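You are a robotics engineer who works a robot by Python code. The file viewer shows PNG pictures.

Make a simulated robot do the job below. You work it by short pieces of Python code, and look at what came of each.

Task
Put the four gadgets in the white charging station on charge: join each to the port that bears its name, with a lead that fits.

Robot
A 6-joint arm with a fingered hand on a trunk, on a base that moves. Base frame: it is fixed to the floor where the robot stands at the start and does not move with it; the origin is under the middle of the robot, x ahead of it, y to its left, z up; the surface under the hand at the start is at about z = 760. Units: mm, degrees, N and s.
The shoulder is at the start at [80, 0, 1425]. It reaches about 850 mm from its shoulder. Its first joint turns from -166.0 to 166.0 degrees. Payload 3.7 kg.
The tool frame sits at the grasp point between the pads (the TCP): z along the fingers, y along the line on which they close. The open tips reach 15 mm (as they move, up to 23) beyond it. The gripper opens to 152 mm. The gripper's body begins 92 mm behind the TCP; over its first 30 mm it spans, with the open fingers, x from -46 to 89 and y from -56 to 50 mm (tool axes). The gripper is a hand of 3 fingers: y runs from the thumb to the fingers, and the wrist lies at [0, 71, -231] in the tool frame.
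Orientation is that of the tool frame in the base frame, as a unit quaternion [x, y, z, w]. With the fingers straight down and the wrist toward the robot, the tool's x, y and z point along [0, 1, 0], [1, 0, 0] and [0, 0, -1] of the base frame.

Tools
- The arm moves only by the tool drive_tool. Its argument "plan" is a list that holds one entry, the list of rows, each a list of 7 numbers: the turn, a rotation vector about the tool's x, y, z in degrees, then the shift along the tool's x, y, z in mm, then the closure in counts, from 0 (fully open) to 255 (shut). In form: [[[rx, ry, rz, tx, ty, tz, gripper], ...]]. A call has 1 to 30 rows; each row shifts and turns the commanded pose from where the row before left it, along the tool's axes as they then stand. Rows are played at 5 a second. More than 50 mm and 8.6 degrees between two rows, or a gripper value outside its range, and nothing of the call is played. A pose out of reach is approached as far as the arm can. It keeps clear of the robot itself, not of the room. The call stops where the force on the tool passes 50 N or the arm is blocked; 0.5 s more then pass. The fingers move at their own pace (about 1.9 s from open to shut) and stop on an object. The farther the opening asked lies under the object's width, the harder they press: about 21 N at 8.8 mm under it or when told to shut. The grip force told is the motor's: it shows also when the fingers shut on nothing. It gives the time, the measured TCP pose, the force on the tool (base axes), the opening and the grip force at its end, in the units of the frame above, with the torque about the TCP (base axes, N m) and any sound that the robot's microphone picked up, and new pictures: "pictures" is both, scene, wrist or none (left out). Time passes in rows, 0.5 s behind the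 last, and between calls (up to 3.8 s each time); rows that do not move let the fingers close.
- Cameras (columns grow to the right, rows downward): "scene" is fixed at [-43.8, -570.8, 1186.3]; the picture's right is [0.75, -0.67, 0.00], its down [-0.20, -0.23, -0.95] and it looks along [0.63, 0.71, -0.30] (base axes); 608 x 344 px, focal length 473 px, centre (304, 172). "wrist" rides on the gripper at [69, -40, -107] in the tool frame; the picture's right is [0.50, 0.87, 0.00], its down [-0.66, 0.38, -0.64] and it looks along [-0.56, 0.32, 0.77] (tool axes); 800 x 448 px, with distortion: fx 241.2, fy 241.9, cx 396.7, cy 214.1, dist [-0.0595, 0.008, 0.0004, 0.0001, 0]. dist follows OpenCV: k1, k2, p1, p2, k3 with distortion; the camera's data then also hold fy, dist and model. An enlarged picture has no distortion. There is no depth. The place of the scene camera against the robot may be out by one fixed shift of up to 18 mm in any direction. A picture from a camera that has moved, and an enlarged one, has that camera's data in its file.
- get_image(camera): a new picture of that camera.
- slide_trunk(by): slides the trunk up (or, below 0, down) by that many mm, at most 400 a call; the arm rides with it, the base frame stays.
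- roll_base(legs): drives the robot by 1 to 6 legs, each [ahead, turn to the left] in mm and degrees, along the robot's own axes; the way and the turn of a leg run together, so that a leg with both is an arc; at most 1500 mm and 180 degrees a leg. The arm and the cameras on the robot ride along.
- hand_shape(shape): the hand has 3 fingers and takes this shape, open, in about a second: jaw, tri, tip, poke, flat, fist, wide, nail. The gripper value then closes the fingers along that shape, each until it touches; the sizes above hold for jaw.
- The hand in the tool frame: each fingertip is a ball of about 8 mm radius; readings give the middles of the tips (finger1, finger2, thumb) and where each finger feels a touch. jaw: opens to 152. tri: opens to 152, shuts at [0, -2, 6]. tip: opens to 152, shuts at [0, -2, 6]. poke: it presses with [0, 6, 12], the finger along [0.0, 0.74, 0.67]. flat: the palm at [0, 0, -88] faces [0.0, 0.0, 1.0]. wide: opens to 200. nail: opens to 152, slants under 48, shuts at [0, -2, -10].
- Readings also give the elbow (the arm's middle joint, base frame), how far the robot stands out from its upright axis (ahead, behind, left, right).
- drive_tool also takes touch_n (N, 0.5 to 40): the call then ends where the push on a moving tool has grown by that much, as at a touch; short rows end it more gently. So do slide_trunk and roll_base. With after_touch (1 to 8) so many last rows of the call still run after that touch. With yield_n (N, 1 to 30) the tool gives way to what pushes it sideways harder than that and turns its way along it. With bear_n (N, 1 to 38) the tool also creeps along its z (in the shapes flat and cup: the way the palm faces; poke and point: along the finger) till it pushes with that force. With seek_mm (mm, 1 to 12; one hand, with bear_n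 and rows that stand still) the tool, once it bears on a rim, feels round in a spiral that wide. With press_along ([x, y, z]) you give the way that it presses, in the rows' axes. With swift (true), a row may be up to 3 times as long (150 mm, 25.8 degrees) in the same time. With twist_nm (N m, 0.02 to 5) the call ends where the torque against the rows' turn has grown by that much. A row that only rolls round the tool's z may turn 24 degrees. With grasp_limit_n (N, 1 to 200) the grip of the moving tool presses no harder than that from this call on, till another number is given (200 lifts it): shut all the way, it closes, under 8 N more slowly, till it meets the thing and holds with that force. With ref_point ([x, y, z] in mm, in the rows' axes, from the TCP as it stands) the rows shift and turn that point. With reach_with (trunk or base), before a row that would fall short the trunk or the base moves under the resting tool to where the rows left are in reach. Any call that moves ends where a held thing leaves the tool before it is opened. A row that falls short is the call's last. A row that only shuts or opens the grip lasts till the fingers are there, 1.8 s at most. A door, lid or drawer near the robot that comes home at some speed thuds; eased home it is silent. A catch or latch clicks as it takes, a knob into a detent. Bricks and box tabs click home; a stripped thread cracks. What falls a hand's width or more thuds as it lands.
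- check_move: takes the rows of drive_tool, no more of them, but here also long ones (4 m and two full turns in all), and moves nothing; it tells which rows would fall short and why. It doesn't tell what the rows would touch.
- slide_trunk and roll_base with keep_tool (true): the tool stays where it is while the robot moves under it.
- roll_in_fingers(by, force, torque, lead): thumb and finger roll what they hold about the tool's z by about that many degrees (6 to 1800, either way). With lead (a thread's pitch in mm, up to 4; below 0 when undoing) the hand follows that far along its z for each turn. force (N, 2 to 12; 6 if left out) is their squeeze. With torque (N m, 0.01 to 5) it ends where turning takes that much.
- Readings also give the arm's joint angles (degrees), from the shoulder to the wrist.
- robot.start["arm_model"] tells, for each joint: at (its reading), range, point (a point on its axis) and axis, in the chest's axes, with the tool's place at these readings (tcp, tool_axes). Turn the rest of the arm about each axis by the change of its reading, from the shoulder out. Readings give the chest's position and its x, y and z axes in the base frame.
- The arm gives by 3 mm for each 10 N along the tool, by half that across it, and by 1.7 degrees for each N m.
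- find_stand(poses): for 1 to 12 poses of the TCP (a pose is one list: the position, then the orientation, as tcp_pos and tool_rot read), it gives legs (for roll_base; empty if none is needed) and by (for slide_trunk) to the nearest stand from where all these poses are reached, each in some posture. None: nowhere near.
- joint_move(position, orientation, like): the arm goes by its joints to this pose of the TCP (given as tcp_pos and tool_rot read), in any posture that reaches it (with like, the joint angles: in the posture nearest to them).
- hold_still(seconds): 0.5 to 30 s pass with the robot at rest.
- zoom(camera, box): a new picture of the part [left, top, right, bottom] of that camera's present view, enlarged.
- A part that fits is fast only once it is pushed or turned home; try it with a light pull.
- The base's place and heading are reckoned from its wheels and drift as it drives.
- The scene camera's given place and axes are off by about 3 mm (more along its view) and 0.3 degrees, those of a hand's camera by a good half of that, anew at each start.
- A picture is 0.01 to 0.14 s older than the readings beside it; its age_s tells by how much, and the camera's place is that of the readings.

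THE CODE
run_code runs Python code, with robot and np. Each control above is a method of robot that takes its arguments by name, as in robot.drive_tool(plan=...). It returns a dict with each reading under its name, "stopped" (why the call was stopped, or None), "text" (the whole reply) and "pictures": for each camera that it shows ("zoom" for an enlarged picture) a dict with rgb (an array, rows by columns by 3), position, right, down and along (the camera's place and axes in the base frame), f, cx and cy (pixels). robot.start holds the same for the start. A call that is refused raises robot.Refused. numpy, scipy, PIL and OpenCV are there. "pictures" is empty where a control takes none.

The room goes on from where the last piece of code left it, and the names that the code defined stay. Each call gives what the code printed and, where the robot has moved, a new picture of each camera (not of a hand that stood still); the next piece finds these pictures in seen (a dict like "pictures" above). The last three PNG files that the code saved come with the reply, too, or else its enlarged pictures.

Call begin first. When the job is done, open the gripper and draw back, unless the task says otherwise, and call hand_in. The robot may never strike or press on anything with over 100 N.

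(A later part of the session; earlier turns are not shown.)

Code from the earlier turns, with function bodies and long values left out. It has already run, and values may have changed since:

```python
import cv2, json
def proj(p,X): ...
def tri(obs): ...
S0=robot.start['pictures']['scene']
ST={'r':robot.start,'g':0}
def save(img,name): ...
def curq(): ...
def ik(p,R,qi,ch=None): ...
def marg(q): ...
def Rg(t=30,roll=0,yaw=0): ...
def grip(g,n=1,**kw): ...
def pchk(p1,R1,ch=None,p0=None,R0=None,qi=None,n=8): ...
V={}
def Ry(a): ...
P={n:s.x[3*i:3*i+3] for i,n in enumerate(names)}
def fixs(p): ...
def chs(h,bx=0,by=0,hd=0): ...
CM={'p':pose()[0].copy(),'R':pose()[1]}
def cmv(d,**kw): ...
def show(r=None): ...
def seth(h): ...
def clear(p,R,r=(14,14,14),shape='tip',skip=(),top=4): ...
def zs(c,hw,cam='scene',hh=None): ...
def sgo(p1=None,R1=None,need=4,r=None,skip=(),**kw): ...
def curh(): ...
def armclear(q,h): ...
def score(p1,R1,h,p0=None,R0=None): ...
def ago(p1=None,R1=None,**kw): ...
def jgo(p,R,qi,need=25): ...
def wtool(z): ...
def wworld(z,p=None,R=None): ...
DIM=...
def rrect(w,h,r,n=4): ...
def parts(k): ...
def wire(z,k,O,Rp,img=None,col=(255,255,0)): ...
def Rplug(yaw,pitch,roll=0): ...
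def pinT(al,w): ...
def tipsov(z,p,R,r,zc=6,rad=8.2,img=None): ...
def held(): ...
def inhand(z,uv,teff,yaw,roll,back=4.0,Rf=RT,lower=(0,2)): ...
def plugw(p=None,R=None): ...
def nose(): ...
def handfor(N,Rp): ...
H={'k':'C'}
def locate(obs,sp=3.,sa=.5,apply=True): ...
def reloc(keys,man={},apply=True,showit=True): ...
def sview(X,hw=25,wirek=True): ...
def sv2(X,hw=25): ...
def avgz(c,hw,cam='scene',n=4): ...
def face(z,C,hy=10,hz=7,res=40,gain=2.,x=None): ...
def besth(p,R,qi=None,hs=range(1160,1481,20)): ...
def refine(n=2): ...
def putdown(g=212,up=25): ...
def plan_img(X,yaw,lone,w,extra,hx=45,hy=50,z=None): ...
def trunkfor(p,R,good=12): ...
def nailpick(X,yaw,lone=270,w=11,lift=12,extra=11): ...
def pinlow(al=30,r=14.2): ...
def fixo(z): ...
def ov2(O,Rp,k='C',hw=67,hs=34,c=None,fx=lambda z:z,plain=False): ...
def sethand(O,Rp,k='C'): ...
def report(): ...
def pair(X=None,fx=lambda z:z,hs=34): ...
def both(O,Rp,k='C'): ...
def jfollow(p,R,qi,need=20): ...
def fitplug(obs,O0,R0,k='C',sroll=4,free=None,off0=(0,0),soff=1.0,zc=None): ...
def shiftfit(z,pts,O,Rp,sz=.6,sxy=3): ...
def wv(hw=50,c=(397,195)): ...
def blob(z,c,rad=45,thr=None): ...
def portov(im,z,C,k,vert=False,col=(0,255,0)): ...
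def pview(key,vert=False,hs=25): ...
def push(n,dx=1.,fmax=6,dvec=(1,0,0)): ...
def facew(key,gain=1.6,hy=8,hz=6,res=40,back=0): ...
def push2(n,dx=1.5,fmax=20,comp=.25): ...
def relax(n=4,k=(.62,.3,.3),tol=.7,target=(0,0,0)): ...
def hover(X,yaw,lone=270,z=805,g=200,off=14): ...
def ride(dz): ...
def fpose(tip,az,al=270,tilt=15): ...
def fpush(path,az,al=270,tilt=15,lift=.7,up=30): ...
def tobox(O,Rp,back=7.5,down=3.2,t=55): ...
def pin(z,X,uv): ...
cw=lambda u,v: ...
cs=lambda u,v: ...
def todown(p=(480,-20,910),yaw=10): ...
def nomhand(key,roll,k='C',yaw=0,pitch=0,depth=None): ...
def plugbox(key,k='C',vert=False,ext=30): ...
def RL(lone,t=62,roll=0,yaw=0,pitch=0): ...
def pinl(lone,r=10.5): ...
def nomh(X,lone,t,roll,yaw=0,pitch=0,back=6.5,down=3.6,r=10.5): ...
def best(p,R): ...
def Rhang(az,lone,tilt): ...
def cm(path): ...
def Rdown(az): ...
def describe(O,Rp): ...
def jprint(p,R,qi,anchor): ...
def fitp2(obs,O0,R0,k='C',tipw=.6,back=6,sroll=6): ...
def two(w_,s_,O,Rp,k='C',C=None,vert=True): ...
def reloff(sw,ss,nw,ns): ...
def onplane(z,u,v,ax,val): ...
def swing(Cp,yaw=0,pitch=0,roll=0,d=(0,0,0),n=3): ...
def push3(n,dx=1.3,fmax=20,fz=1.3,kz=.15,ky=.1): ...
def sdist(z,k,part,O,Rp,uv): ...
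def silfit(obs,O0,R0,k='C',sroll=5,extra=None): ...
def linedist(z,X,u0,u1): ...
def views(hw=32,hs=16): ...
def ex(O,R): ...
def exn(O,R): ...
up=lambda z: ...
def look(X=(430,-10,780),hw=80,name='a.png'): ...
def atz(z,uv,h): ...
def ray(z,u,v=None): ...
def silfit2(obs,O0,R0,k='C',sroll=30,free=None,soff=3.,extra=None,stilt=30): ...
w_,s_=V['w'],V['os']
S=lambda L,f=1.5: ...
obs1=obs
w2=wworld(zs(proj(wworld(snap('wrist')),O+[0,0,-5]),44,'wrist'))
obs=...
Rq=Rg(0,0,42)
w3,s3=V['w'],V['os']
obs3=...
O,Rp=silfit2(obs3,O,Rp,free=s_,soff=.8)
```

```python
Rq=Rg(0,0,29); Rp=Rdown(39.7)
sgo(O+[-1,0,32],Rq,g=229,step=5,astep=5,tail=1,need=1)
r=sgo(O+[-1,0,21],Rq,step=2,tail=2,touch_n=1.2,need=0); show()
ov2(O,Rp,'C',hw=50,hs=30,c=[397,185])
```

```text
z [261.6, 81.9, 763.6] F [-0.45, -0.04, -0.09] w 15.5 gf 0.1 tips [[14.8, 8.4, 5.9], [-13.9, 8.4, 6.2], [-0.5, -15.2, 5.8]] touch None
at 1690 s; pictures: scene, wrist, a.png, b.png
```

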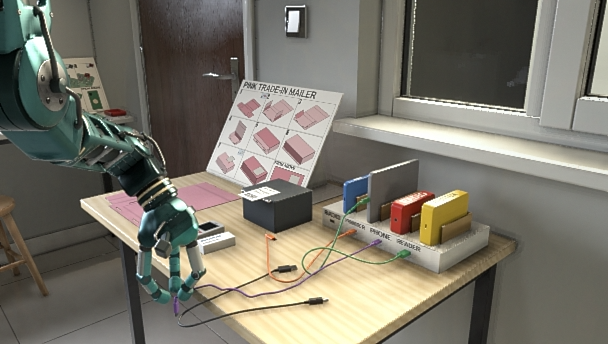

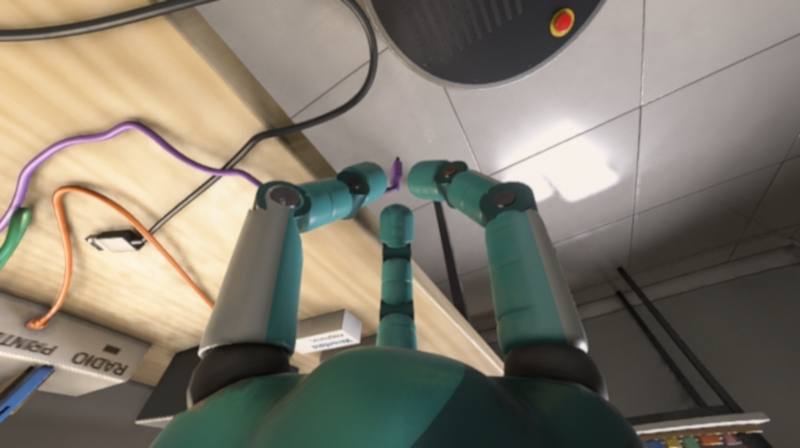

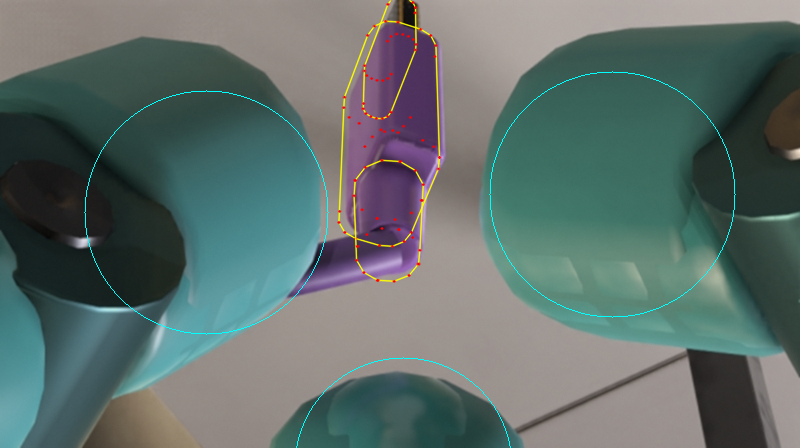

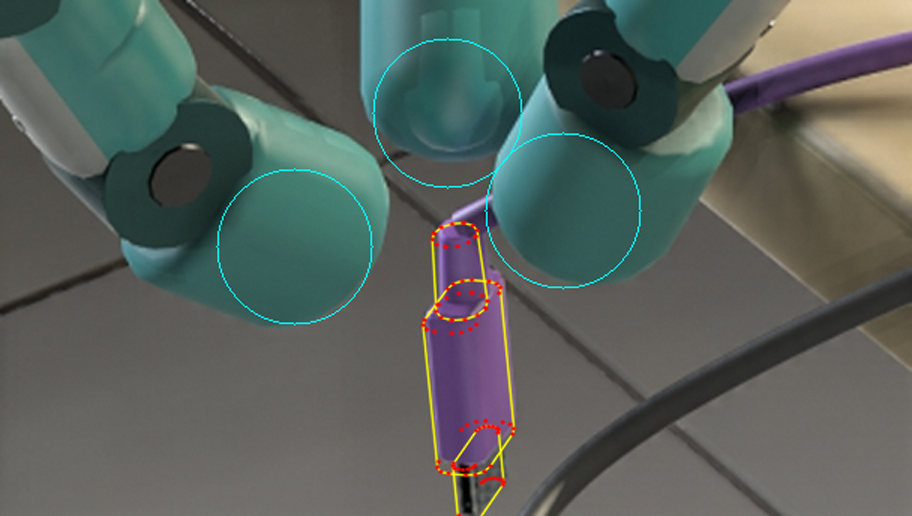

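```python
r=sgo(O+[-1,0.5,12],Rq,step=1.5,tail=2,touch_n=1.2,need=-1); show()
ov2(O,Rp,'C',hw=50,hs=30,c=[397,190])
```

```text
z [263.0, 82.4, 755.7] F [-0.18, -0.11, -0.05] w 15.5 gf 0.1 tips [[14.8, 8.4, 5.9], [-13.9, 8.4, 6.2], [-0.5, -15.2, 5.8]] touch None
at 1692 s; pictures: scene, wrist, a.png, b.png
```

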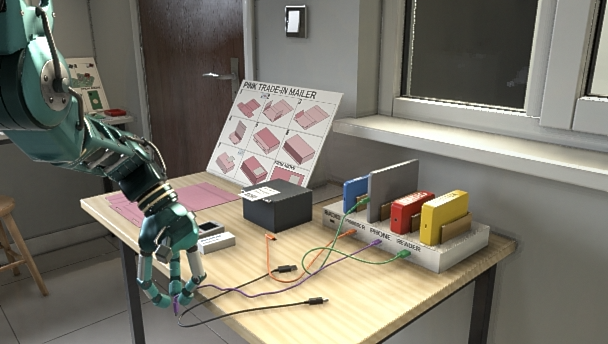

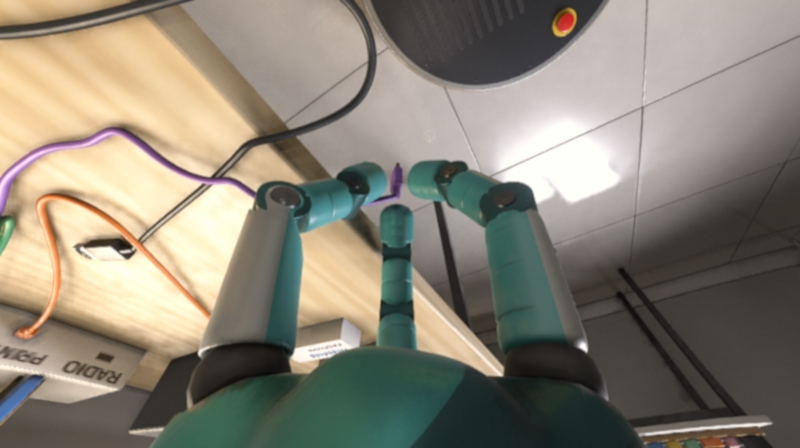

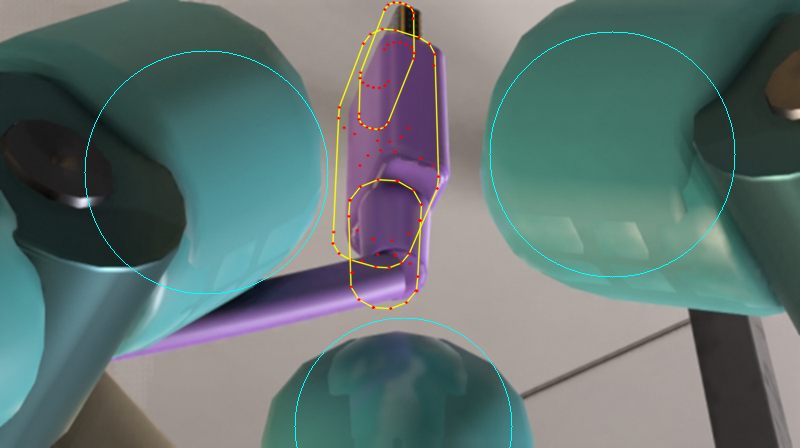

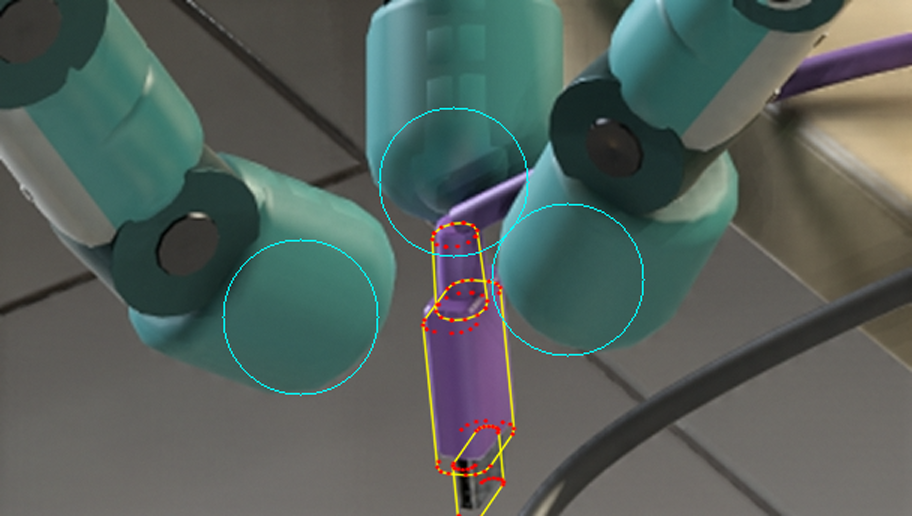

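```python
cmv([0,0,-1.2],step=1,tail=2,touch_n=1.2,quiet=True); show()
grip(238,2,grasp_limit_n=3); show()
grip(249,3,grasp_limit_n=3); show()
grip(255,3,grasp_limit_n=6); show()
ov2(O,Rp,'C',hw=50,hs=30,c=[397,190])
```

```text
z [261.1, 80.7, 753.8] F [0.12, 0.03, -0.27] w 15.5 gf 0.1 tips [[14.8, 8.4, 5.9], [-13.9, 8.4, 6.2], [-0.5, -15.2, 5.8]] touch None 
z [261.1, 80.7, 753.8] F [-0.01, -0.22, 0.23] w 9.9 gf 1.5 tips [[9.1, 5.0, 4.1], [-9.3, 4.6, 5.4], [-0.1, -11.5, 5.4]] touch None 
z [261.1, 80.7, 753.8] F [0.4, -0.44, -0.06] w 8.3 gf 2.6 tips [[8.3, 5.0, 4.5], [-8.9, 4.6, 5.1], [0.1, -10.1, 5.4]] touch [[1.7, 1.1, 7.1], [-1.7, 1.5, 6.3], None] 
z [261.1, 80.7, 753.8] F [-0.05, -0.12, -0.14] w 7.4 gf 6.6 tips [[8.3, 5.3, 4.1], [-8.9, 4.6, 5.1], [0.1, -10.1, 5.4]] touch [[1.8, 0.5, 6.8], [-1.9, 0.6, 7.3], [0.4, -2.9, 7.4]]
at 1696 s; pictures: scene, wrist, a.png, b.png
```

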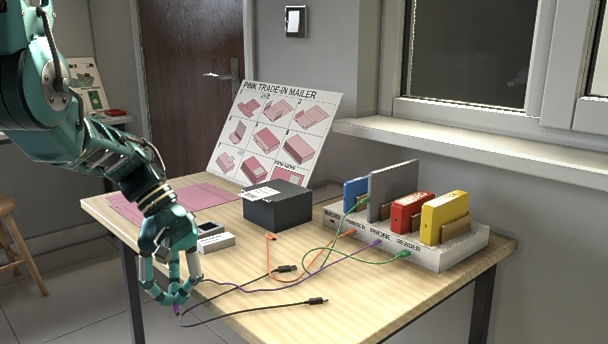

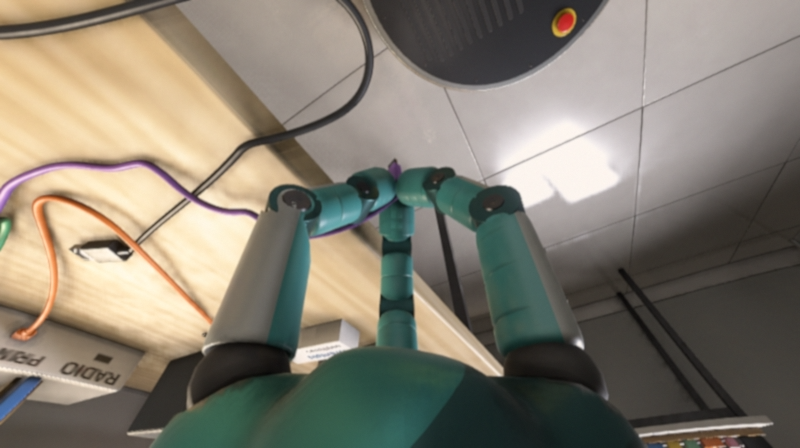

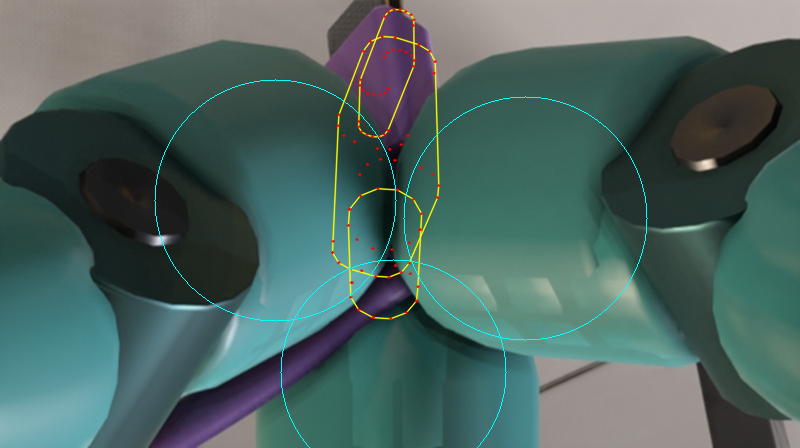

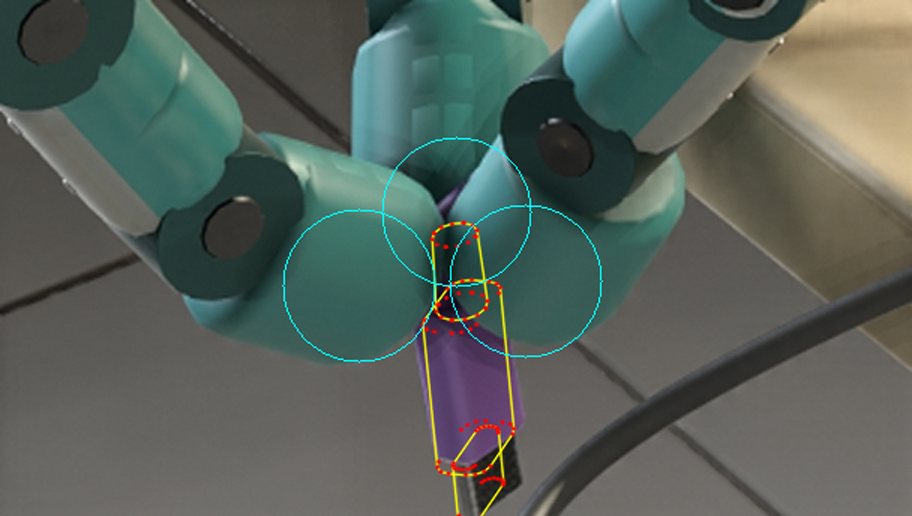

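```python
sgo([262,80,800],step=8,tail=1,touch_n=3,need=-1); show()
ago([330,45,835],Rg(0,0,25),step=10,tail=1,touch_n=3); show()
ride(1478-curh())
sgo([360,-30,875],Rg(8,0,10),step=12,tail=1,touch_n=3); show()
AN=np.array([608,-48,781.])
q=jprint([500,10,915],RL(0,75),[16,8,61,104,-59,-25],AN)
look(X=(450,-10,810),hw=110,name='a.png')
```

```text
z [261.7, 81.1, 799.9] F [-0.4, -0.3, -0.2] w 7.4 gf 5.9 tips [[7.9, 3.0, 4.2], [-8.9, 4.6, 5.1], [0.1, -10.1, 5.4]] touch [[1.7, 0.5, 6.9], [-1.9, 0.7, 7.2], [0.4, -3.0, 7.2]] 
z [326.9, 44.6, 834.9] F [-0.6, 0.0, 0.2] w 7.4 gf 5.8 tips [[7.9, 3.0, 4.2], [-8.9, 4.6, 5.1], [0.1, -10.1, 5.4]] touch [[1.8, 1.0, 7.2], [-1.9, 1.4, 7.0], [-0.4, -2.9, 7.5]] 
z [361.0, -27.7, 874.0] F [0.3, 0.7, -0.8] w 7.3 gf 5.9 tips [[7.9, 3.0, 4.2], [-8.9, 4.6, 5.1], [0.1, -10.1, 5.4]] touch [[2.7, 1.1, 6.9], [-1.6, 0.7, 6.7], [-0.6, -3.1, 6.4]] 
goal [ 17.  -7.  67.  96. -57. -18.] 1.6565902030422528e-13
[360. -29. 874.] z [ 0.14  0.02 -0.99] gap [ 0.93 -0.34  0.13] lead 266 [(96.9, 'table', 'f10')]
[362.  26. 848.] z [ 0.19  0.31 -0.93] gap [ 0.86 -0.51  0.01] lead 265 [(69.4, 'table', 'th0')]
[371.  75. 843.] z [ 0.29  0.53 -0.8 ] gap [ 0.74 -0.65 -0.17] lead 274 [(62.1, 'table', 'th0')]
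[389. 112. 853.] z [ 0.43  0.66 -0.62] gap [ 0.56 -0.73 -0.39] lead 281 [(65.5, 'table', 'th1')]
[414. 129. 874.] z [ 0.6   0.68 -0.43] gap [ 0.34 -0.7  -0.63] lead 278 [(70.7, 'ear', 'th1')]
[443. 124. 896.] z [ 0.76  0.59 -0.28] gap [ 0.1  -0.53 -0.84] lead 265 [(60.7, 'label', 'th0')]
[470.  99. 913.] z [ 0.89  0.41 -0.2 ] gap [-0.1  -0.25 -0.96] lead 241 [(72.1, 'label', 'th0')]
[491.  59. 920.] z [ 0.96  0.2  -0.19] gap [-0.22  0.12 -0.97] lead 211 [(93.8, 'label', 'th1')]
[500.  10. 915.] z [ 0.97  0.   -0.26] gap [-0.22  0.5  -0.84] lead 182 [(105.2, 'grey_b', 'f20')]
at 1707 s; pictures: scene, wrist, a.png
```

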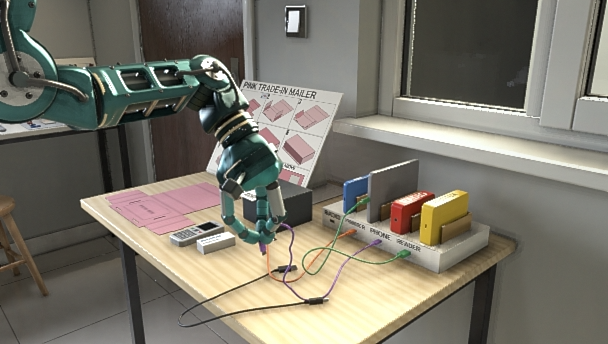

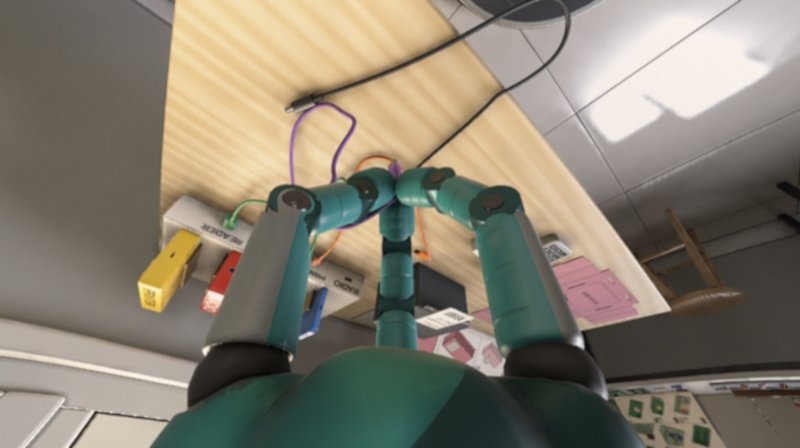

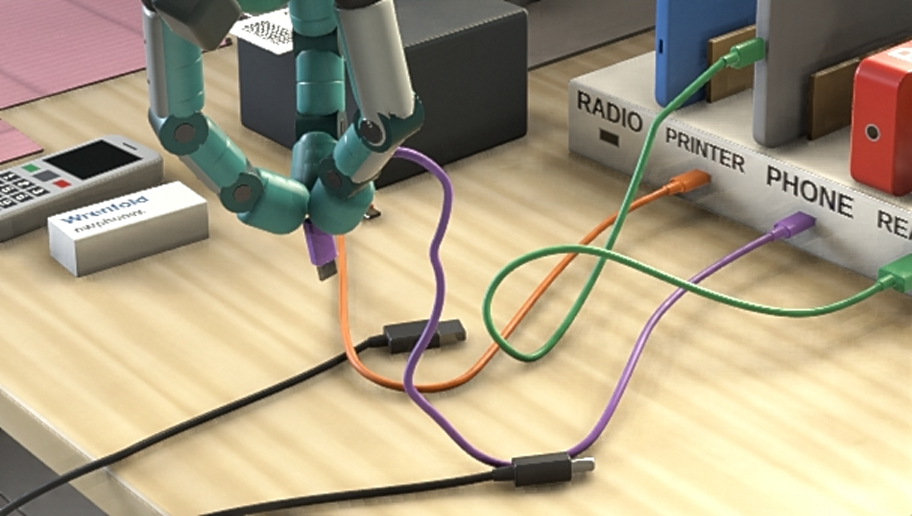

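```python
jfollow([490,20,905],RL(0,75),[16,8,61,104,-59,-25]); show()
look(X=(520,0,830),hw=110,name='a.png')
```

```text
jpath [ 15.  -7.  65.  99. -55. -21.] (((53.4, 'table', 'th0'), 243, [365.0, 81.0, 840.0]), 144, 840.0)
q [ 14.9  -7.4  65.2  98.8 -55.3 -21.8] miss [-1.   1.6 -0.8] []
z [489.0, 21.6, 904.2] F [-0.14, 0.23, -0.15] w 5.4 gf 4.4 tips [[6.8, 4.3, 5.1], [-8.3, 3.3, 4.8], [0.6, -10.2, 6.4]] touch [[2.7, 1.1, 8.0], [-2.7, 0.5, 8.2], [-0.4, -2.7, 7.6]]
at 1716 s; pictures: scene, wrist, a.png
```

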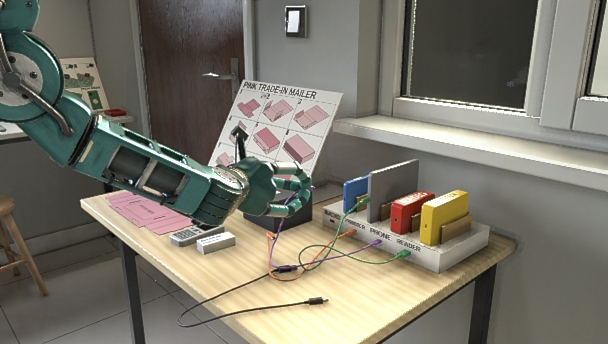

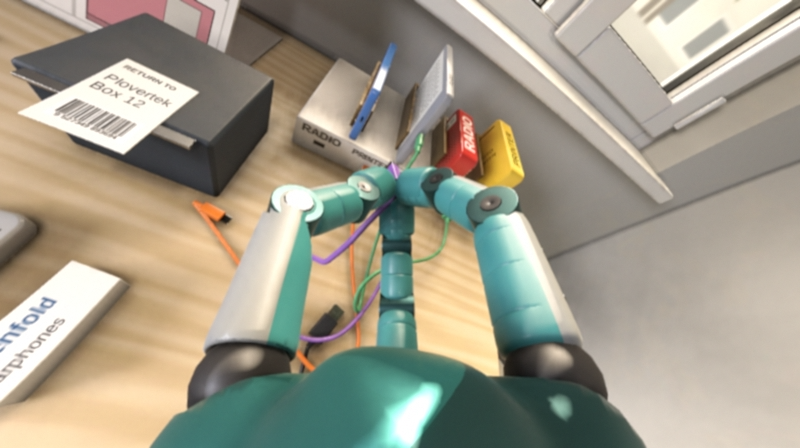

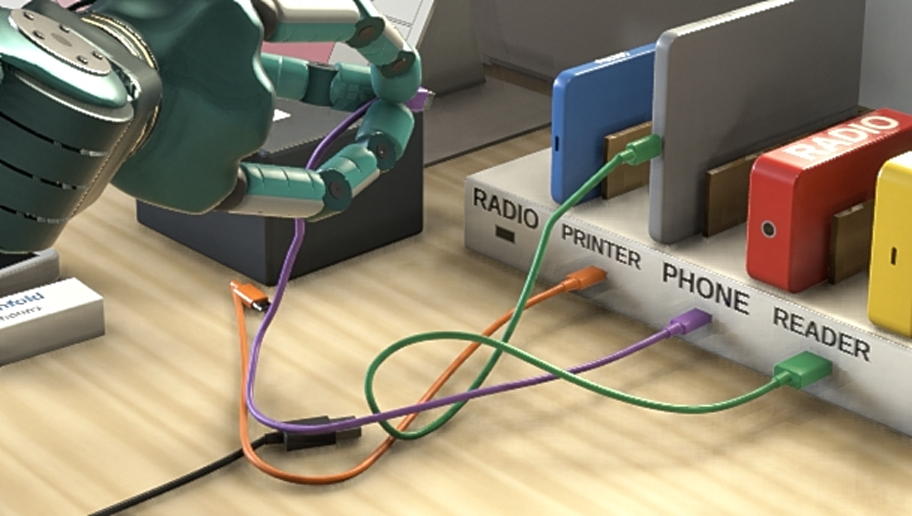

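```python
seth(1340); C=P['blue']; print(C)
ago([540,45,870],RL(0,85),step=10,astep=4,touch_n=3); show()
ago(C+[-58,0,0],RL(0,90),step=8,astep=4,tail=2,touch_n=3); show()
reloc(['pRADIO','blue','red'])
V['w']=wworld(zs([397,160],42,'wrist')); look(X=C+[-20,0,0],hw=30,name='b.png'); save(V['w']['rgb'],'a.png')
```

```text
[637.65  50.38 840.03]
z [540.8, 44.4, 868.6] F [0.3, 0.0, 0.5] w 5.4 gf 4.4 tips [[6.8, 4.3, 5.1], [-8.3, 3.3, 4.8], [0.6, -10.2, 6.4]] touch [[1.8, 1.2, 7.8], [-2.2, 1.4, 8.2], [-0.3, -3.7, 8.4]] 
z [579.7, 50.7, 838.5] F [-0.04, 0.2, -0.1] w 5.3 gf 5.2 tips [[6.8, 4.3, 5.1], [-8.3, 3.3, 4.8], [0.6, -10.2, 6.4]] touch [[2.6, 1.4, 8.4], [-1.8, 1.0, 8.3], [-0.1, -2.9, 8.2]] 
pRADIO [403. 225.] None
blue [400. 225.] (array([402. , 237.5]), [83, 105, 3718])
red [394. 222.] None
at 1724 s; pictures: scene, wrist, loc.png, b.png, a.png
```

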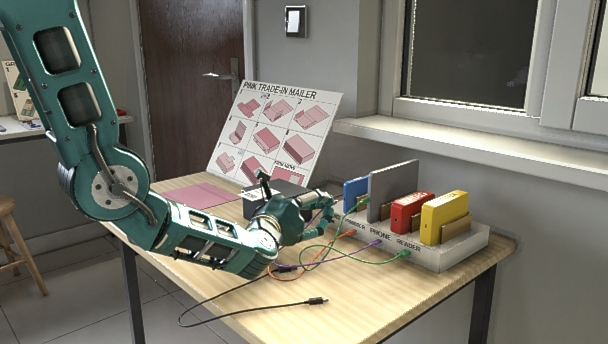

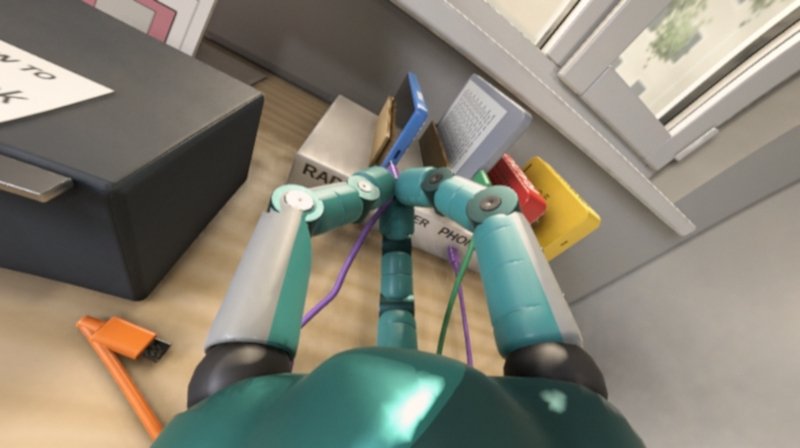

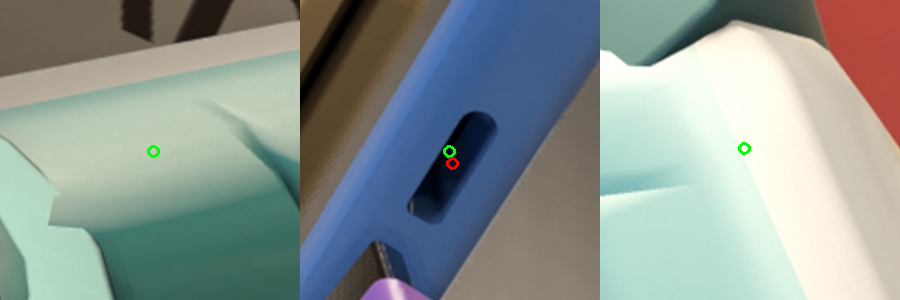

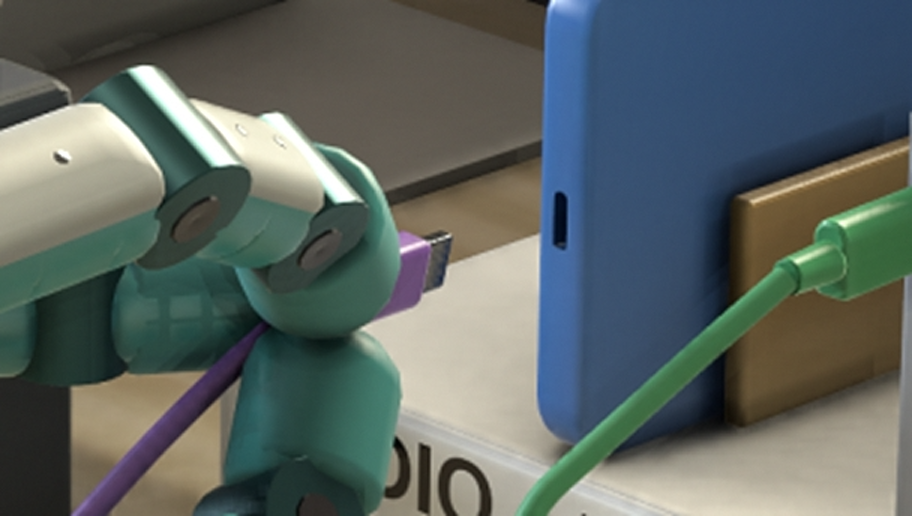

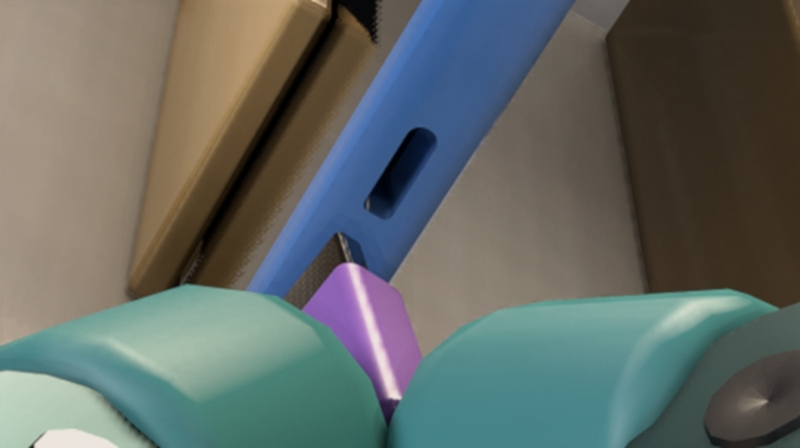

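```python
def tipc(off): return CM['p']+off+CM['R'].apply(np.mean(ST['r']['fingertips'],0))
def fitheld(wpts,spts,wC,sC,k='C',R0=None,back=7,tipw=.7,sroll=20,sf=1.5,vert=True,O0=None,pinX=None):
    X=C if pinX is None else pinX
    w_=pin(V['w'],X,wC); s_=pin(V['os'],X,(sC[0]/sf,sC[1]/sf))
    off=np.array(w_['position'])-np.array(V['w']['position']); tc=tipc(off)
    obs=[(w_,pt,uv) for pt,L in wpts for uv in L]+[(s_,pt,(uv[0]/sf,uv[1]/sf)) for pt,L in spts for uv in L]
    R0=Rplug(0,0,90) if R0 is None else R0
    def ex(O,R):
        e=R.inv().apply(tc-O)-[-back,0,0]; return [e[0]/2.5,e[1]/tipw,e[2]/tipw]
    O,Rp=silfit2(obs,tc+R0.apply([back,0,0]) if O0 is None else O0,R0,k,sroll=sroll,extra=ex)
    e=Rp.as_euler('ZYX',degrees=True); D=DIM[k]; N=O+Rp.apply([D['L']+D['ml'],0,0])
    print('yaw %.1f pitch %.1f roll %.1f'%(e[0],-e[1],e[2]),'nose-C',(N-C).round(2),'tips in plug',Rp.inv().apply(tc-O).round(1),'off',off.round(2))
    two(w_,s_,O,Rp,k,C,vert=vert); V['off']=off; return O,Rp
O,Rp=fitheld([(0,[(305,309),(335,270),(352,263),(380,278),(401,291),(421,353)]),(1,[(288,297),(335,236),(352,237),(365,266)])],
 [(0,[(402,231),(426,239),(429,260),(420,300),(382,317)]),(1,[(432,235),(443,230),(452,240),(444,283),(427,293)])],(400,173),(561,220),R0=Rplug(15,0,90))
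```

```text
pin [-0.11 -1.03]
pin [-0.24  0.31]
res [-0.3  -0.14 -0.06 -0.2   0.12  0.05  0.15  0.24  0.05 -0.27  0.08  0.12 -0.19 -0.21 -0.06 -0.2   0.16  0.14  0.2   0.04  0.02 -0.01 -0.  ] off [0. 0.]
O [594.9  52.3 839.9] axis [ 0.99  0.13 -0.1 ] wide az -48.7
yaw 7.4 pitch -5.6 roll 98.3 nose-C [-18.38   5.09  -2.51] tips in plug [-9.1 -0.6 -0.5] off [0.66 0.49 0.63]
at 1724 s; pictures: a.png
```

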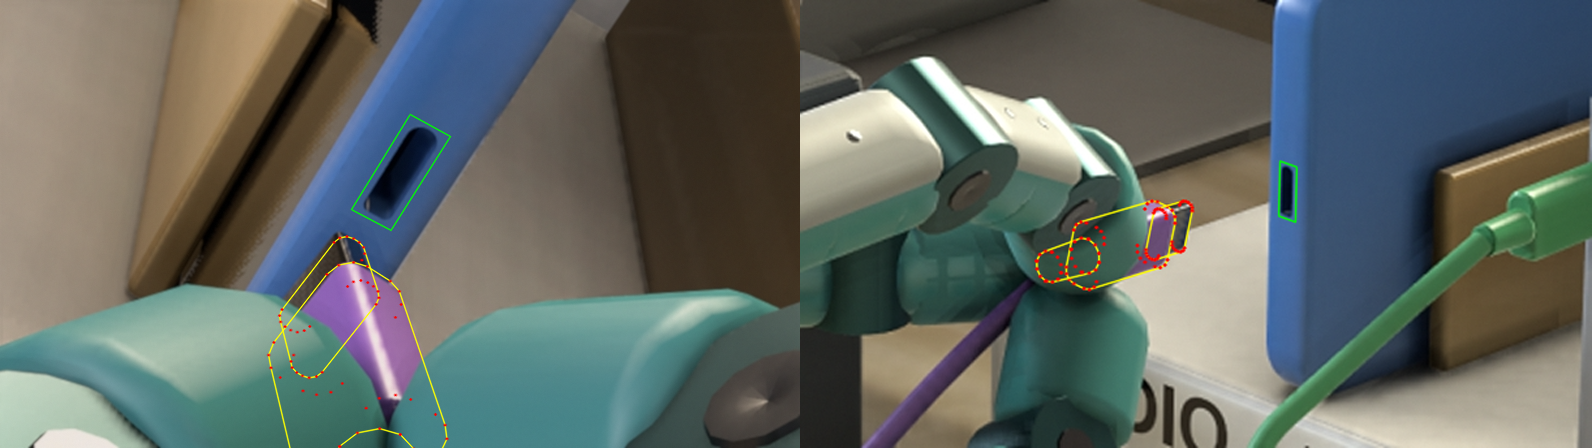

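```python
def sethand2(O,Rp,k='C'):
    CM['p']=CM['p']+V['off']; V['off']=np.zeros(3); H.update(k=k,O=CM['R'].inv().apply(O-CM['p']),R=CM['R'].inv()*Rp)
sethand2(O,Rp)
for d in (-6,5):
    p,R=handfor(C+[d,0,0],Rplug(0,0,90)); print(p.round(1),R.apply([0,0,1]).round(2),clear(p,R,(9,9,9)),pchk(p,R),score(p,R,curh()))
```

```text
[592.3  50.7 839.2] [ 0.99 -0.11  0.11] [(14.0, 'table', 'wrist'), (21.2, 'table', 'f2base'), (22.9, 'table', 'body'), (25.0, 'table', 'flange')] (array([ -1.46,   9.58,  42.2 , 135.32, -48.17, -66.49]), np.float64(28.68351185986336), np.float64(7.921398137337646e-12)) -0.059532398362989625
[603.3  50.7 839.2] [ 0.99 -0.11  0.11] [(14.0, 'table', 'wrist'), (17.8, 'blue', 'th0'), (18.6, 'blue', 'f20'), (20.1, 'blue', 'f10')] (array([ -1.4 ,  12.4 ,  37.83, 136.2 , -49.31, -67.89]), np.float64(27.798068430746156), np.float64(4.233782771801673e-12)) -0.05950680666296648
at 1724 s; pictures: none, as the robot has not moved
```

```python
for pit in (0,-2.5):
  p,R=handfor(C+[2,0,0],Rplug(0,pit,90))
  for h in (1300,1320,1340,1355,1370):
    q,e=ik(p,R,curq(),chs(h)); print(pit,h,q.round(),round(e,1),round(armclear(q,h),1))
```

```text
0 1300 [ -1.   4.  61. 124. -39. -51.] 0.0 -0.1
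0 1320 [ -1.   7.  52. 130. -43. -59.] 0.0 -0.1
0 1340 [ -1.  11.  40. 135. -48. -67.] 0.0 -0.1
0 1355 [ -1.  17.  25. 140. -55. -75.] 0.0 -0.1
0 1370 [ -2.  22.  13. 143. -60. -79.] 8.1 9.6
-2.5 1300 [ -1.   3.  66. 118. -36. -43.] 0.0 12.0
-2.5 1320 [ -1.   5.  58. 124. -39. -51.] 0.0 12.0
-2.5 1340 [ -1.   8.  48. 130. -43. -59.] 0.0 12.0
-2.5 1355 [ -1.  12.  38. 135. -47. -66.] 0.0 12.0
-2.5 1370 [ -1.  19.  20. 141. -56. -75.] 0.0 12.0
at 1724 s; pictures: none, as the robot has not moved
```

```python
p,R=handfor(C+[-5.5,0,0.2],Rplug(0,-3,90))
sgo(p,R,step=3,astep=2,tail=3,touch_n=2); show()
def views2(wc=(397,165),hw=30,hs=18,dx=-12):
    V['w']=wworld(zs(list(wc),hw,'wrist')); look(X=C+[dx,0,0],hw=hs,name='b.png'); save(V['w']['rgb'],'a.png')
views2((393,163))
```

```text
z [593.2, 51.2, 838.8] F [0.21, -0.08, 0.14] w 5.3 gf 5.0 tips [[6.8, 4.3, 5.1], [-8.3, 3.3, 4.8], [0.6, -10.2, 6.4]] touch [[1.7, 1.1, 7.9], [-1.9, 1.0, 8.2], [0.2, -2.3, 7.9]]
at 1726 s; pictures: scene, wrist, b.png, a.png
```

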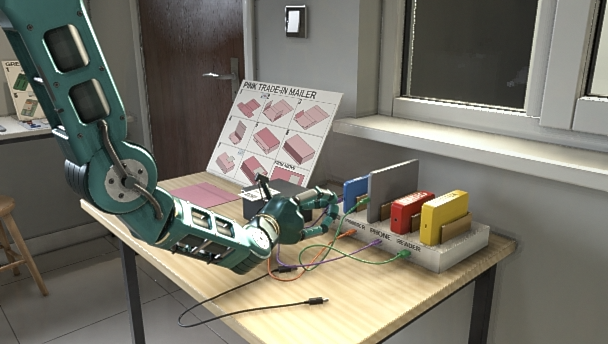

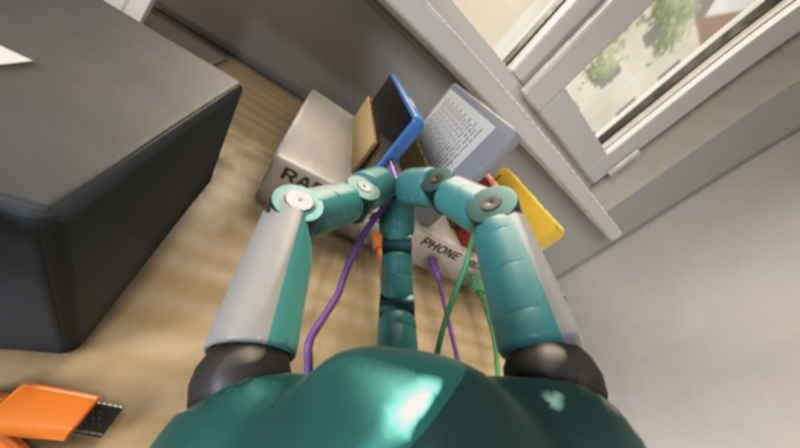

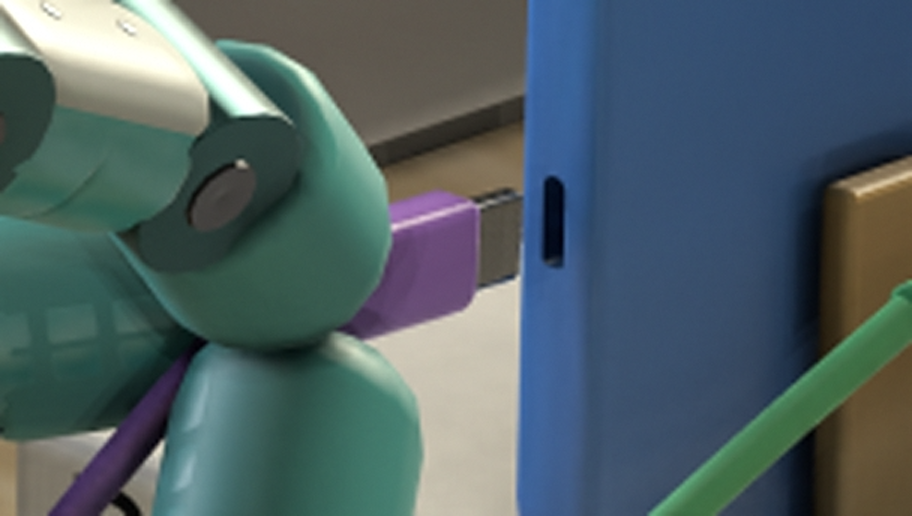

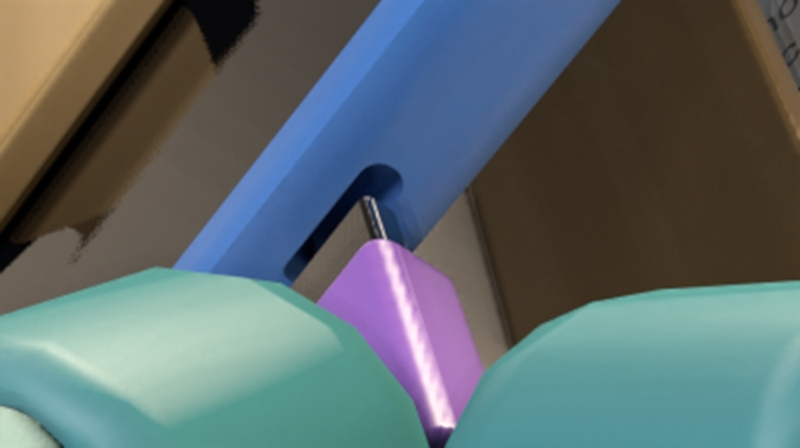

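```python
def rel2(sw,ss,nw,ns,X=None,sf=1.5):
    X=C if X is None else X
    w_=pin(V['w'],X,sw); s_=pin(V['os'],X,(ss[0]/sf,ss[1]/sf))
    Y,res=tri([(w_,*nw),(s_,ns[0]/sf,ns[1]/sf)]); print('nose - socket',(Y-X).round(2),res.round(2)); return Y-X
d=rel2((391,168),(554,176),(381,199),(513,191),C+[0,0,4.15])
O,Rp=fitheld([(0,[(319,302),(360,249),(380,238),(420,256),(452,282),(483,368)]),(1,[(292,285),(330,238),(365,196),(396,204),(416,243)])],
 [(0,[(394,204),(440,191),(476,205),(478,250),(473,300),(400,327)]),(1,[(478,197),(506,187),(521,200),(519,272),(480,288)])],(391,168),(554,176),R0=Rplug(0,-3,90),pinX=C+[0,0,4.15],back=9)
```

```text
pin [-0.65 -0.49]
pin [-0.11  0.28]
nose - socket [-3.98  0.98 -0.45] [0.19 0.19]
pin [-0.65 -0.49]
pin [-0.11  0.28]
res [-0.3  -0.07  0.06 -0.13  0.01  0.12  0.14  0.19  0.32  0.2   0.27 -0.11 -0.15 -0.07 -0.22 -0.16 -0.12 -0.23 -0.06 -0.    0.27 -0.    0.   -0.01  0.  ] off [0. 0.]
O [608.2  50.9 841. ] axis [ 1.    0.01 -0.04] wide az -40.1
yaw 0.5 pitch -2.3 roll 92.0 nose-C [-4.81  0.75 -0.02] tips in plug [-9.4 -0.1 -0.8] off [ 0.4   0.71 -0.08]
at 1726 s; pictures: a.png
```

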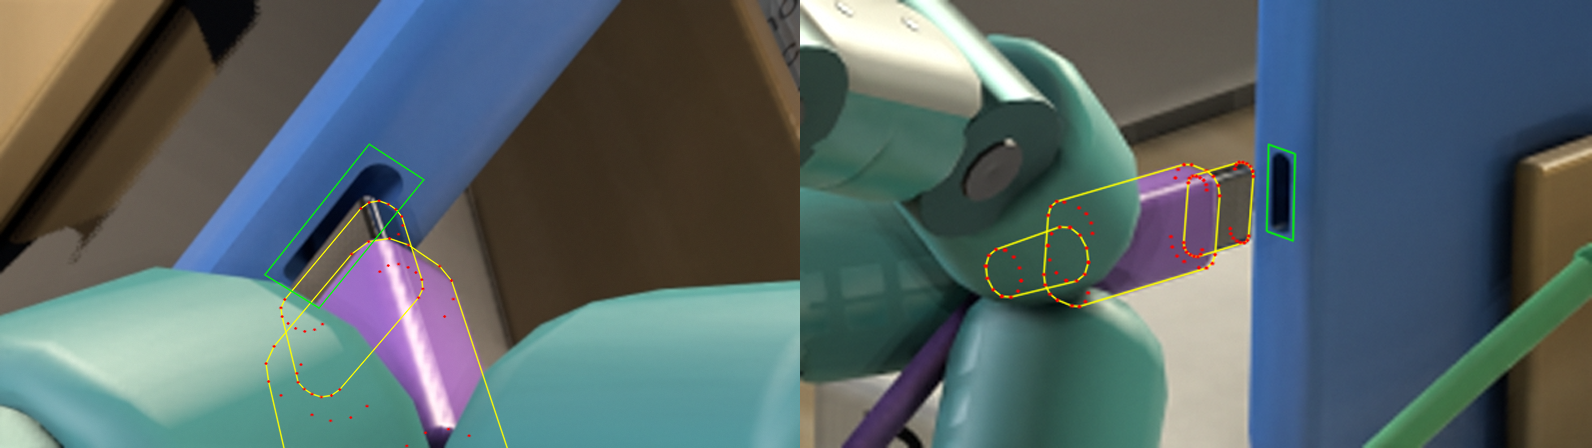

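```python
cmv([2.2,-0.8,0.25],tail=3,step=1,quiet=True); show()
views2((393,163),hw=24,hs=14,dx=-6)
```

```text
z [594.4, 49.5, 840.1] F [-0.09, -0.08, -0.04] w 5.3 gf 5.0 tips [[6.8, 4.3, 5.1], [-8.3, 3.3, 4.8], [0.6, -10.2, 6.4]] touch [[1.6, 1.0, 8.0], [-2.5, 1.3, 7.8], [0.1, -2.8, 7.8]]
at 1727 s; pictures: scene, wrist, b.png, a.png
```

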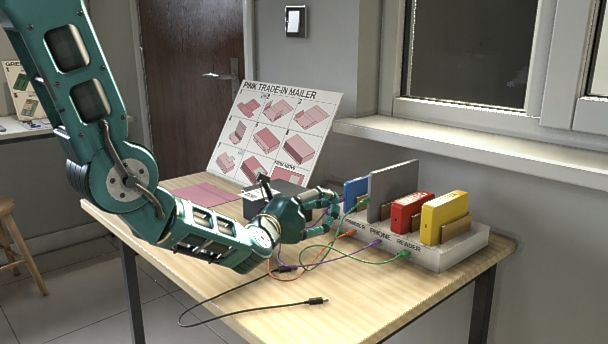

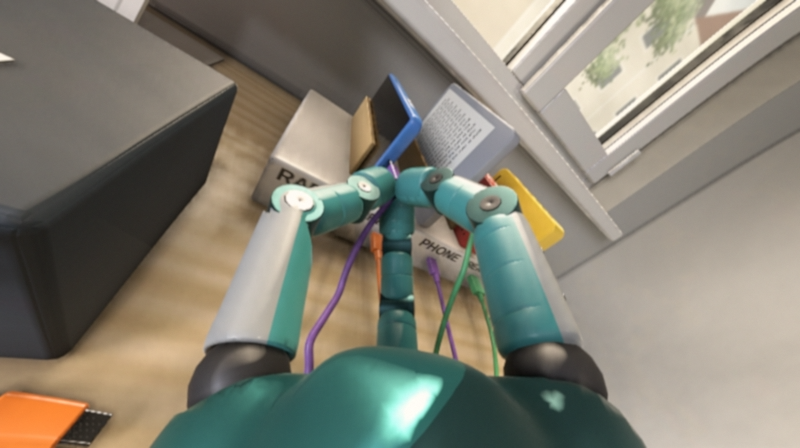

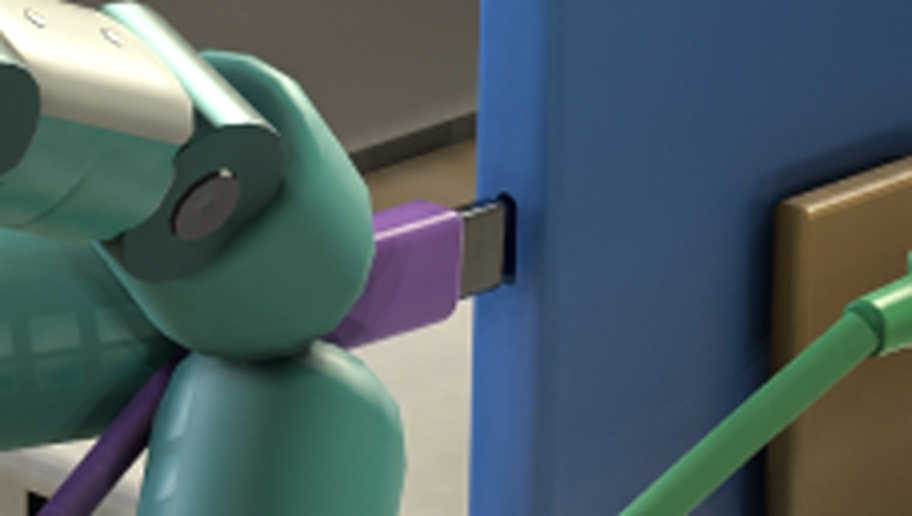

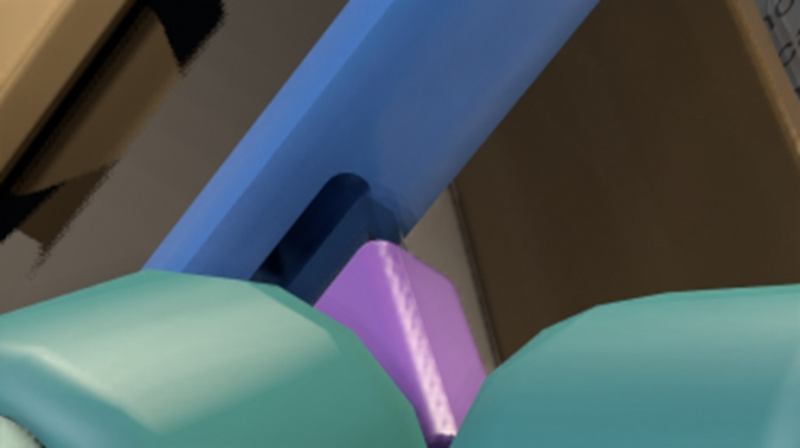

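```python
im=V['w']['rgb'][140:330,230:470].astype(float); im=np.clip(im*2.2,0,255).astype(np.uint8); save(cv2.resize(im,None,fx=4,fy=4,interpolation=cv2.INTER_CUBIC),'a.png')
d=rel2((358,177),(506,193),(379,197),(495,202),C+[0,0,4.15])
```

```text
pin [ 0.42 -0.19]
pin [-0.11  0.27]
nose - socket [-2.06 -0.75  0.18] [0.27 0.27]
at 1727 s; pictures: a.png
```

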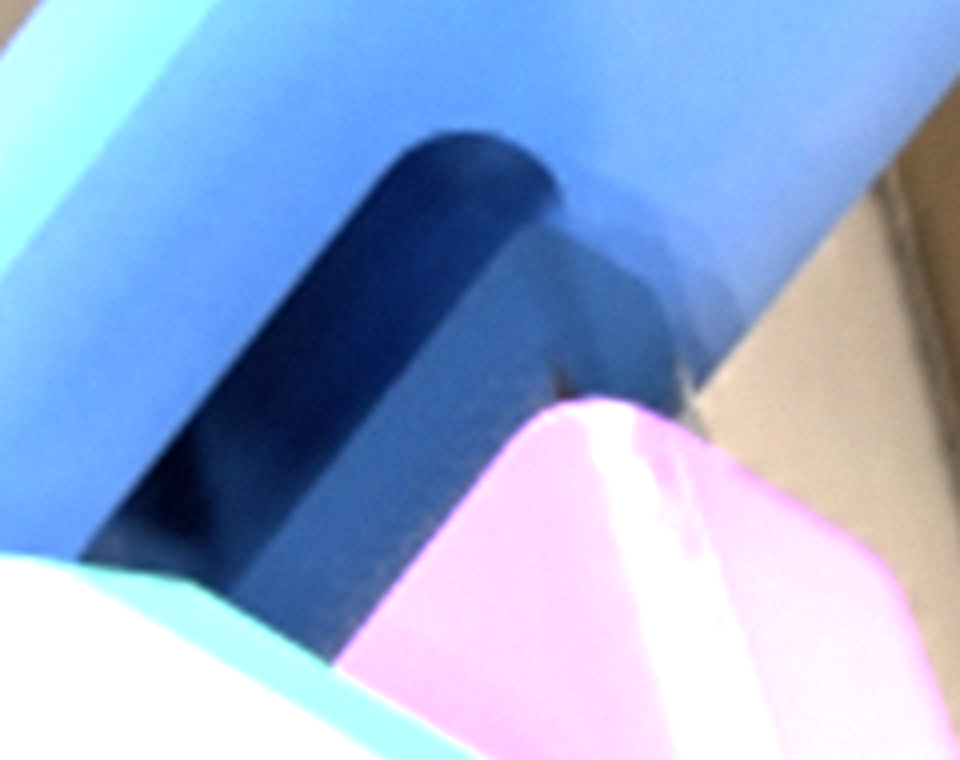

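```python
def views3(wc=(393,163),hw=14,hs=10,gain=2.0,dx=-3):
    V['w']=wworld(zs(list(wc),hw,'wrist')); z=zs(proj(fixs(S0),C+[dx,0,0]),hs); V['os']=fixs(z)
    g=lambda im:(255*(im/255.)**(1/gain)).astype(np.uint8)
    save(g(V['w']['rgb']),'a.png'); save(g(cv2.resize(z['rgb'],None,fx=1.5,fy=1.5,interpolation=cv2.INTER_CUBIC)),'b.png')
cmv([0.3,0.6,0],tail=3,step=1,quiet=True); show()
views3(gain=1.6)
```

```text
z [595.4, 50.2, 838.9] F [0.2, -0.13, -0.03] w 5.3 gf 4.8 tips [[6.8, 4.3, 5.1], [-8.3, 3.3, 4.8], [0.6, -10.2, 6.4]] touch [[1.9, 0.8, 8.5], [-1.8, 1.3, 7.7], [0.4, -3.1, 7.8]]
at 1728 s; pictures: scene, wrist, a.png, b.png
```

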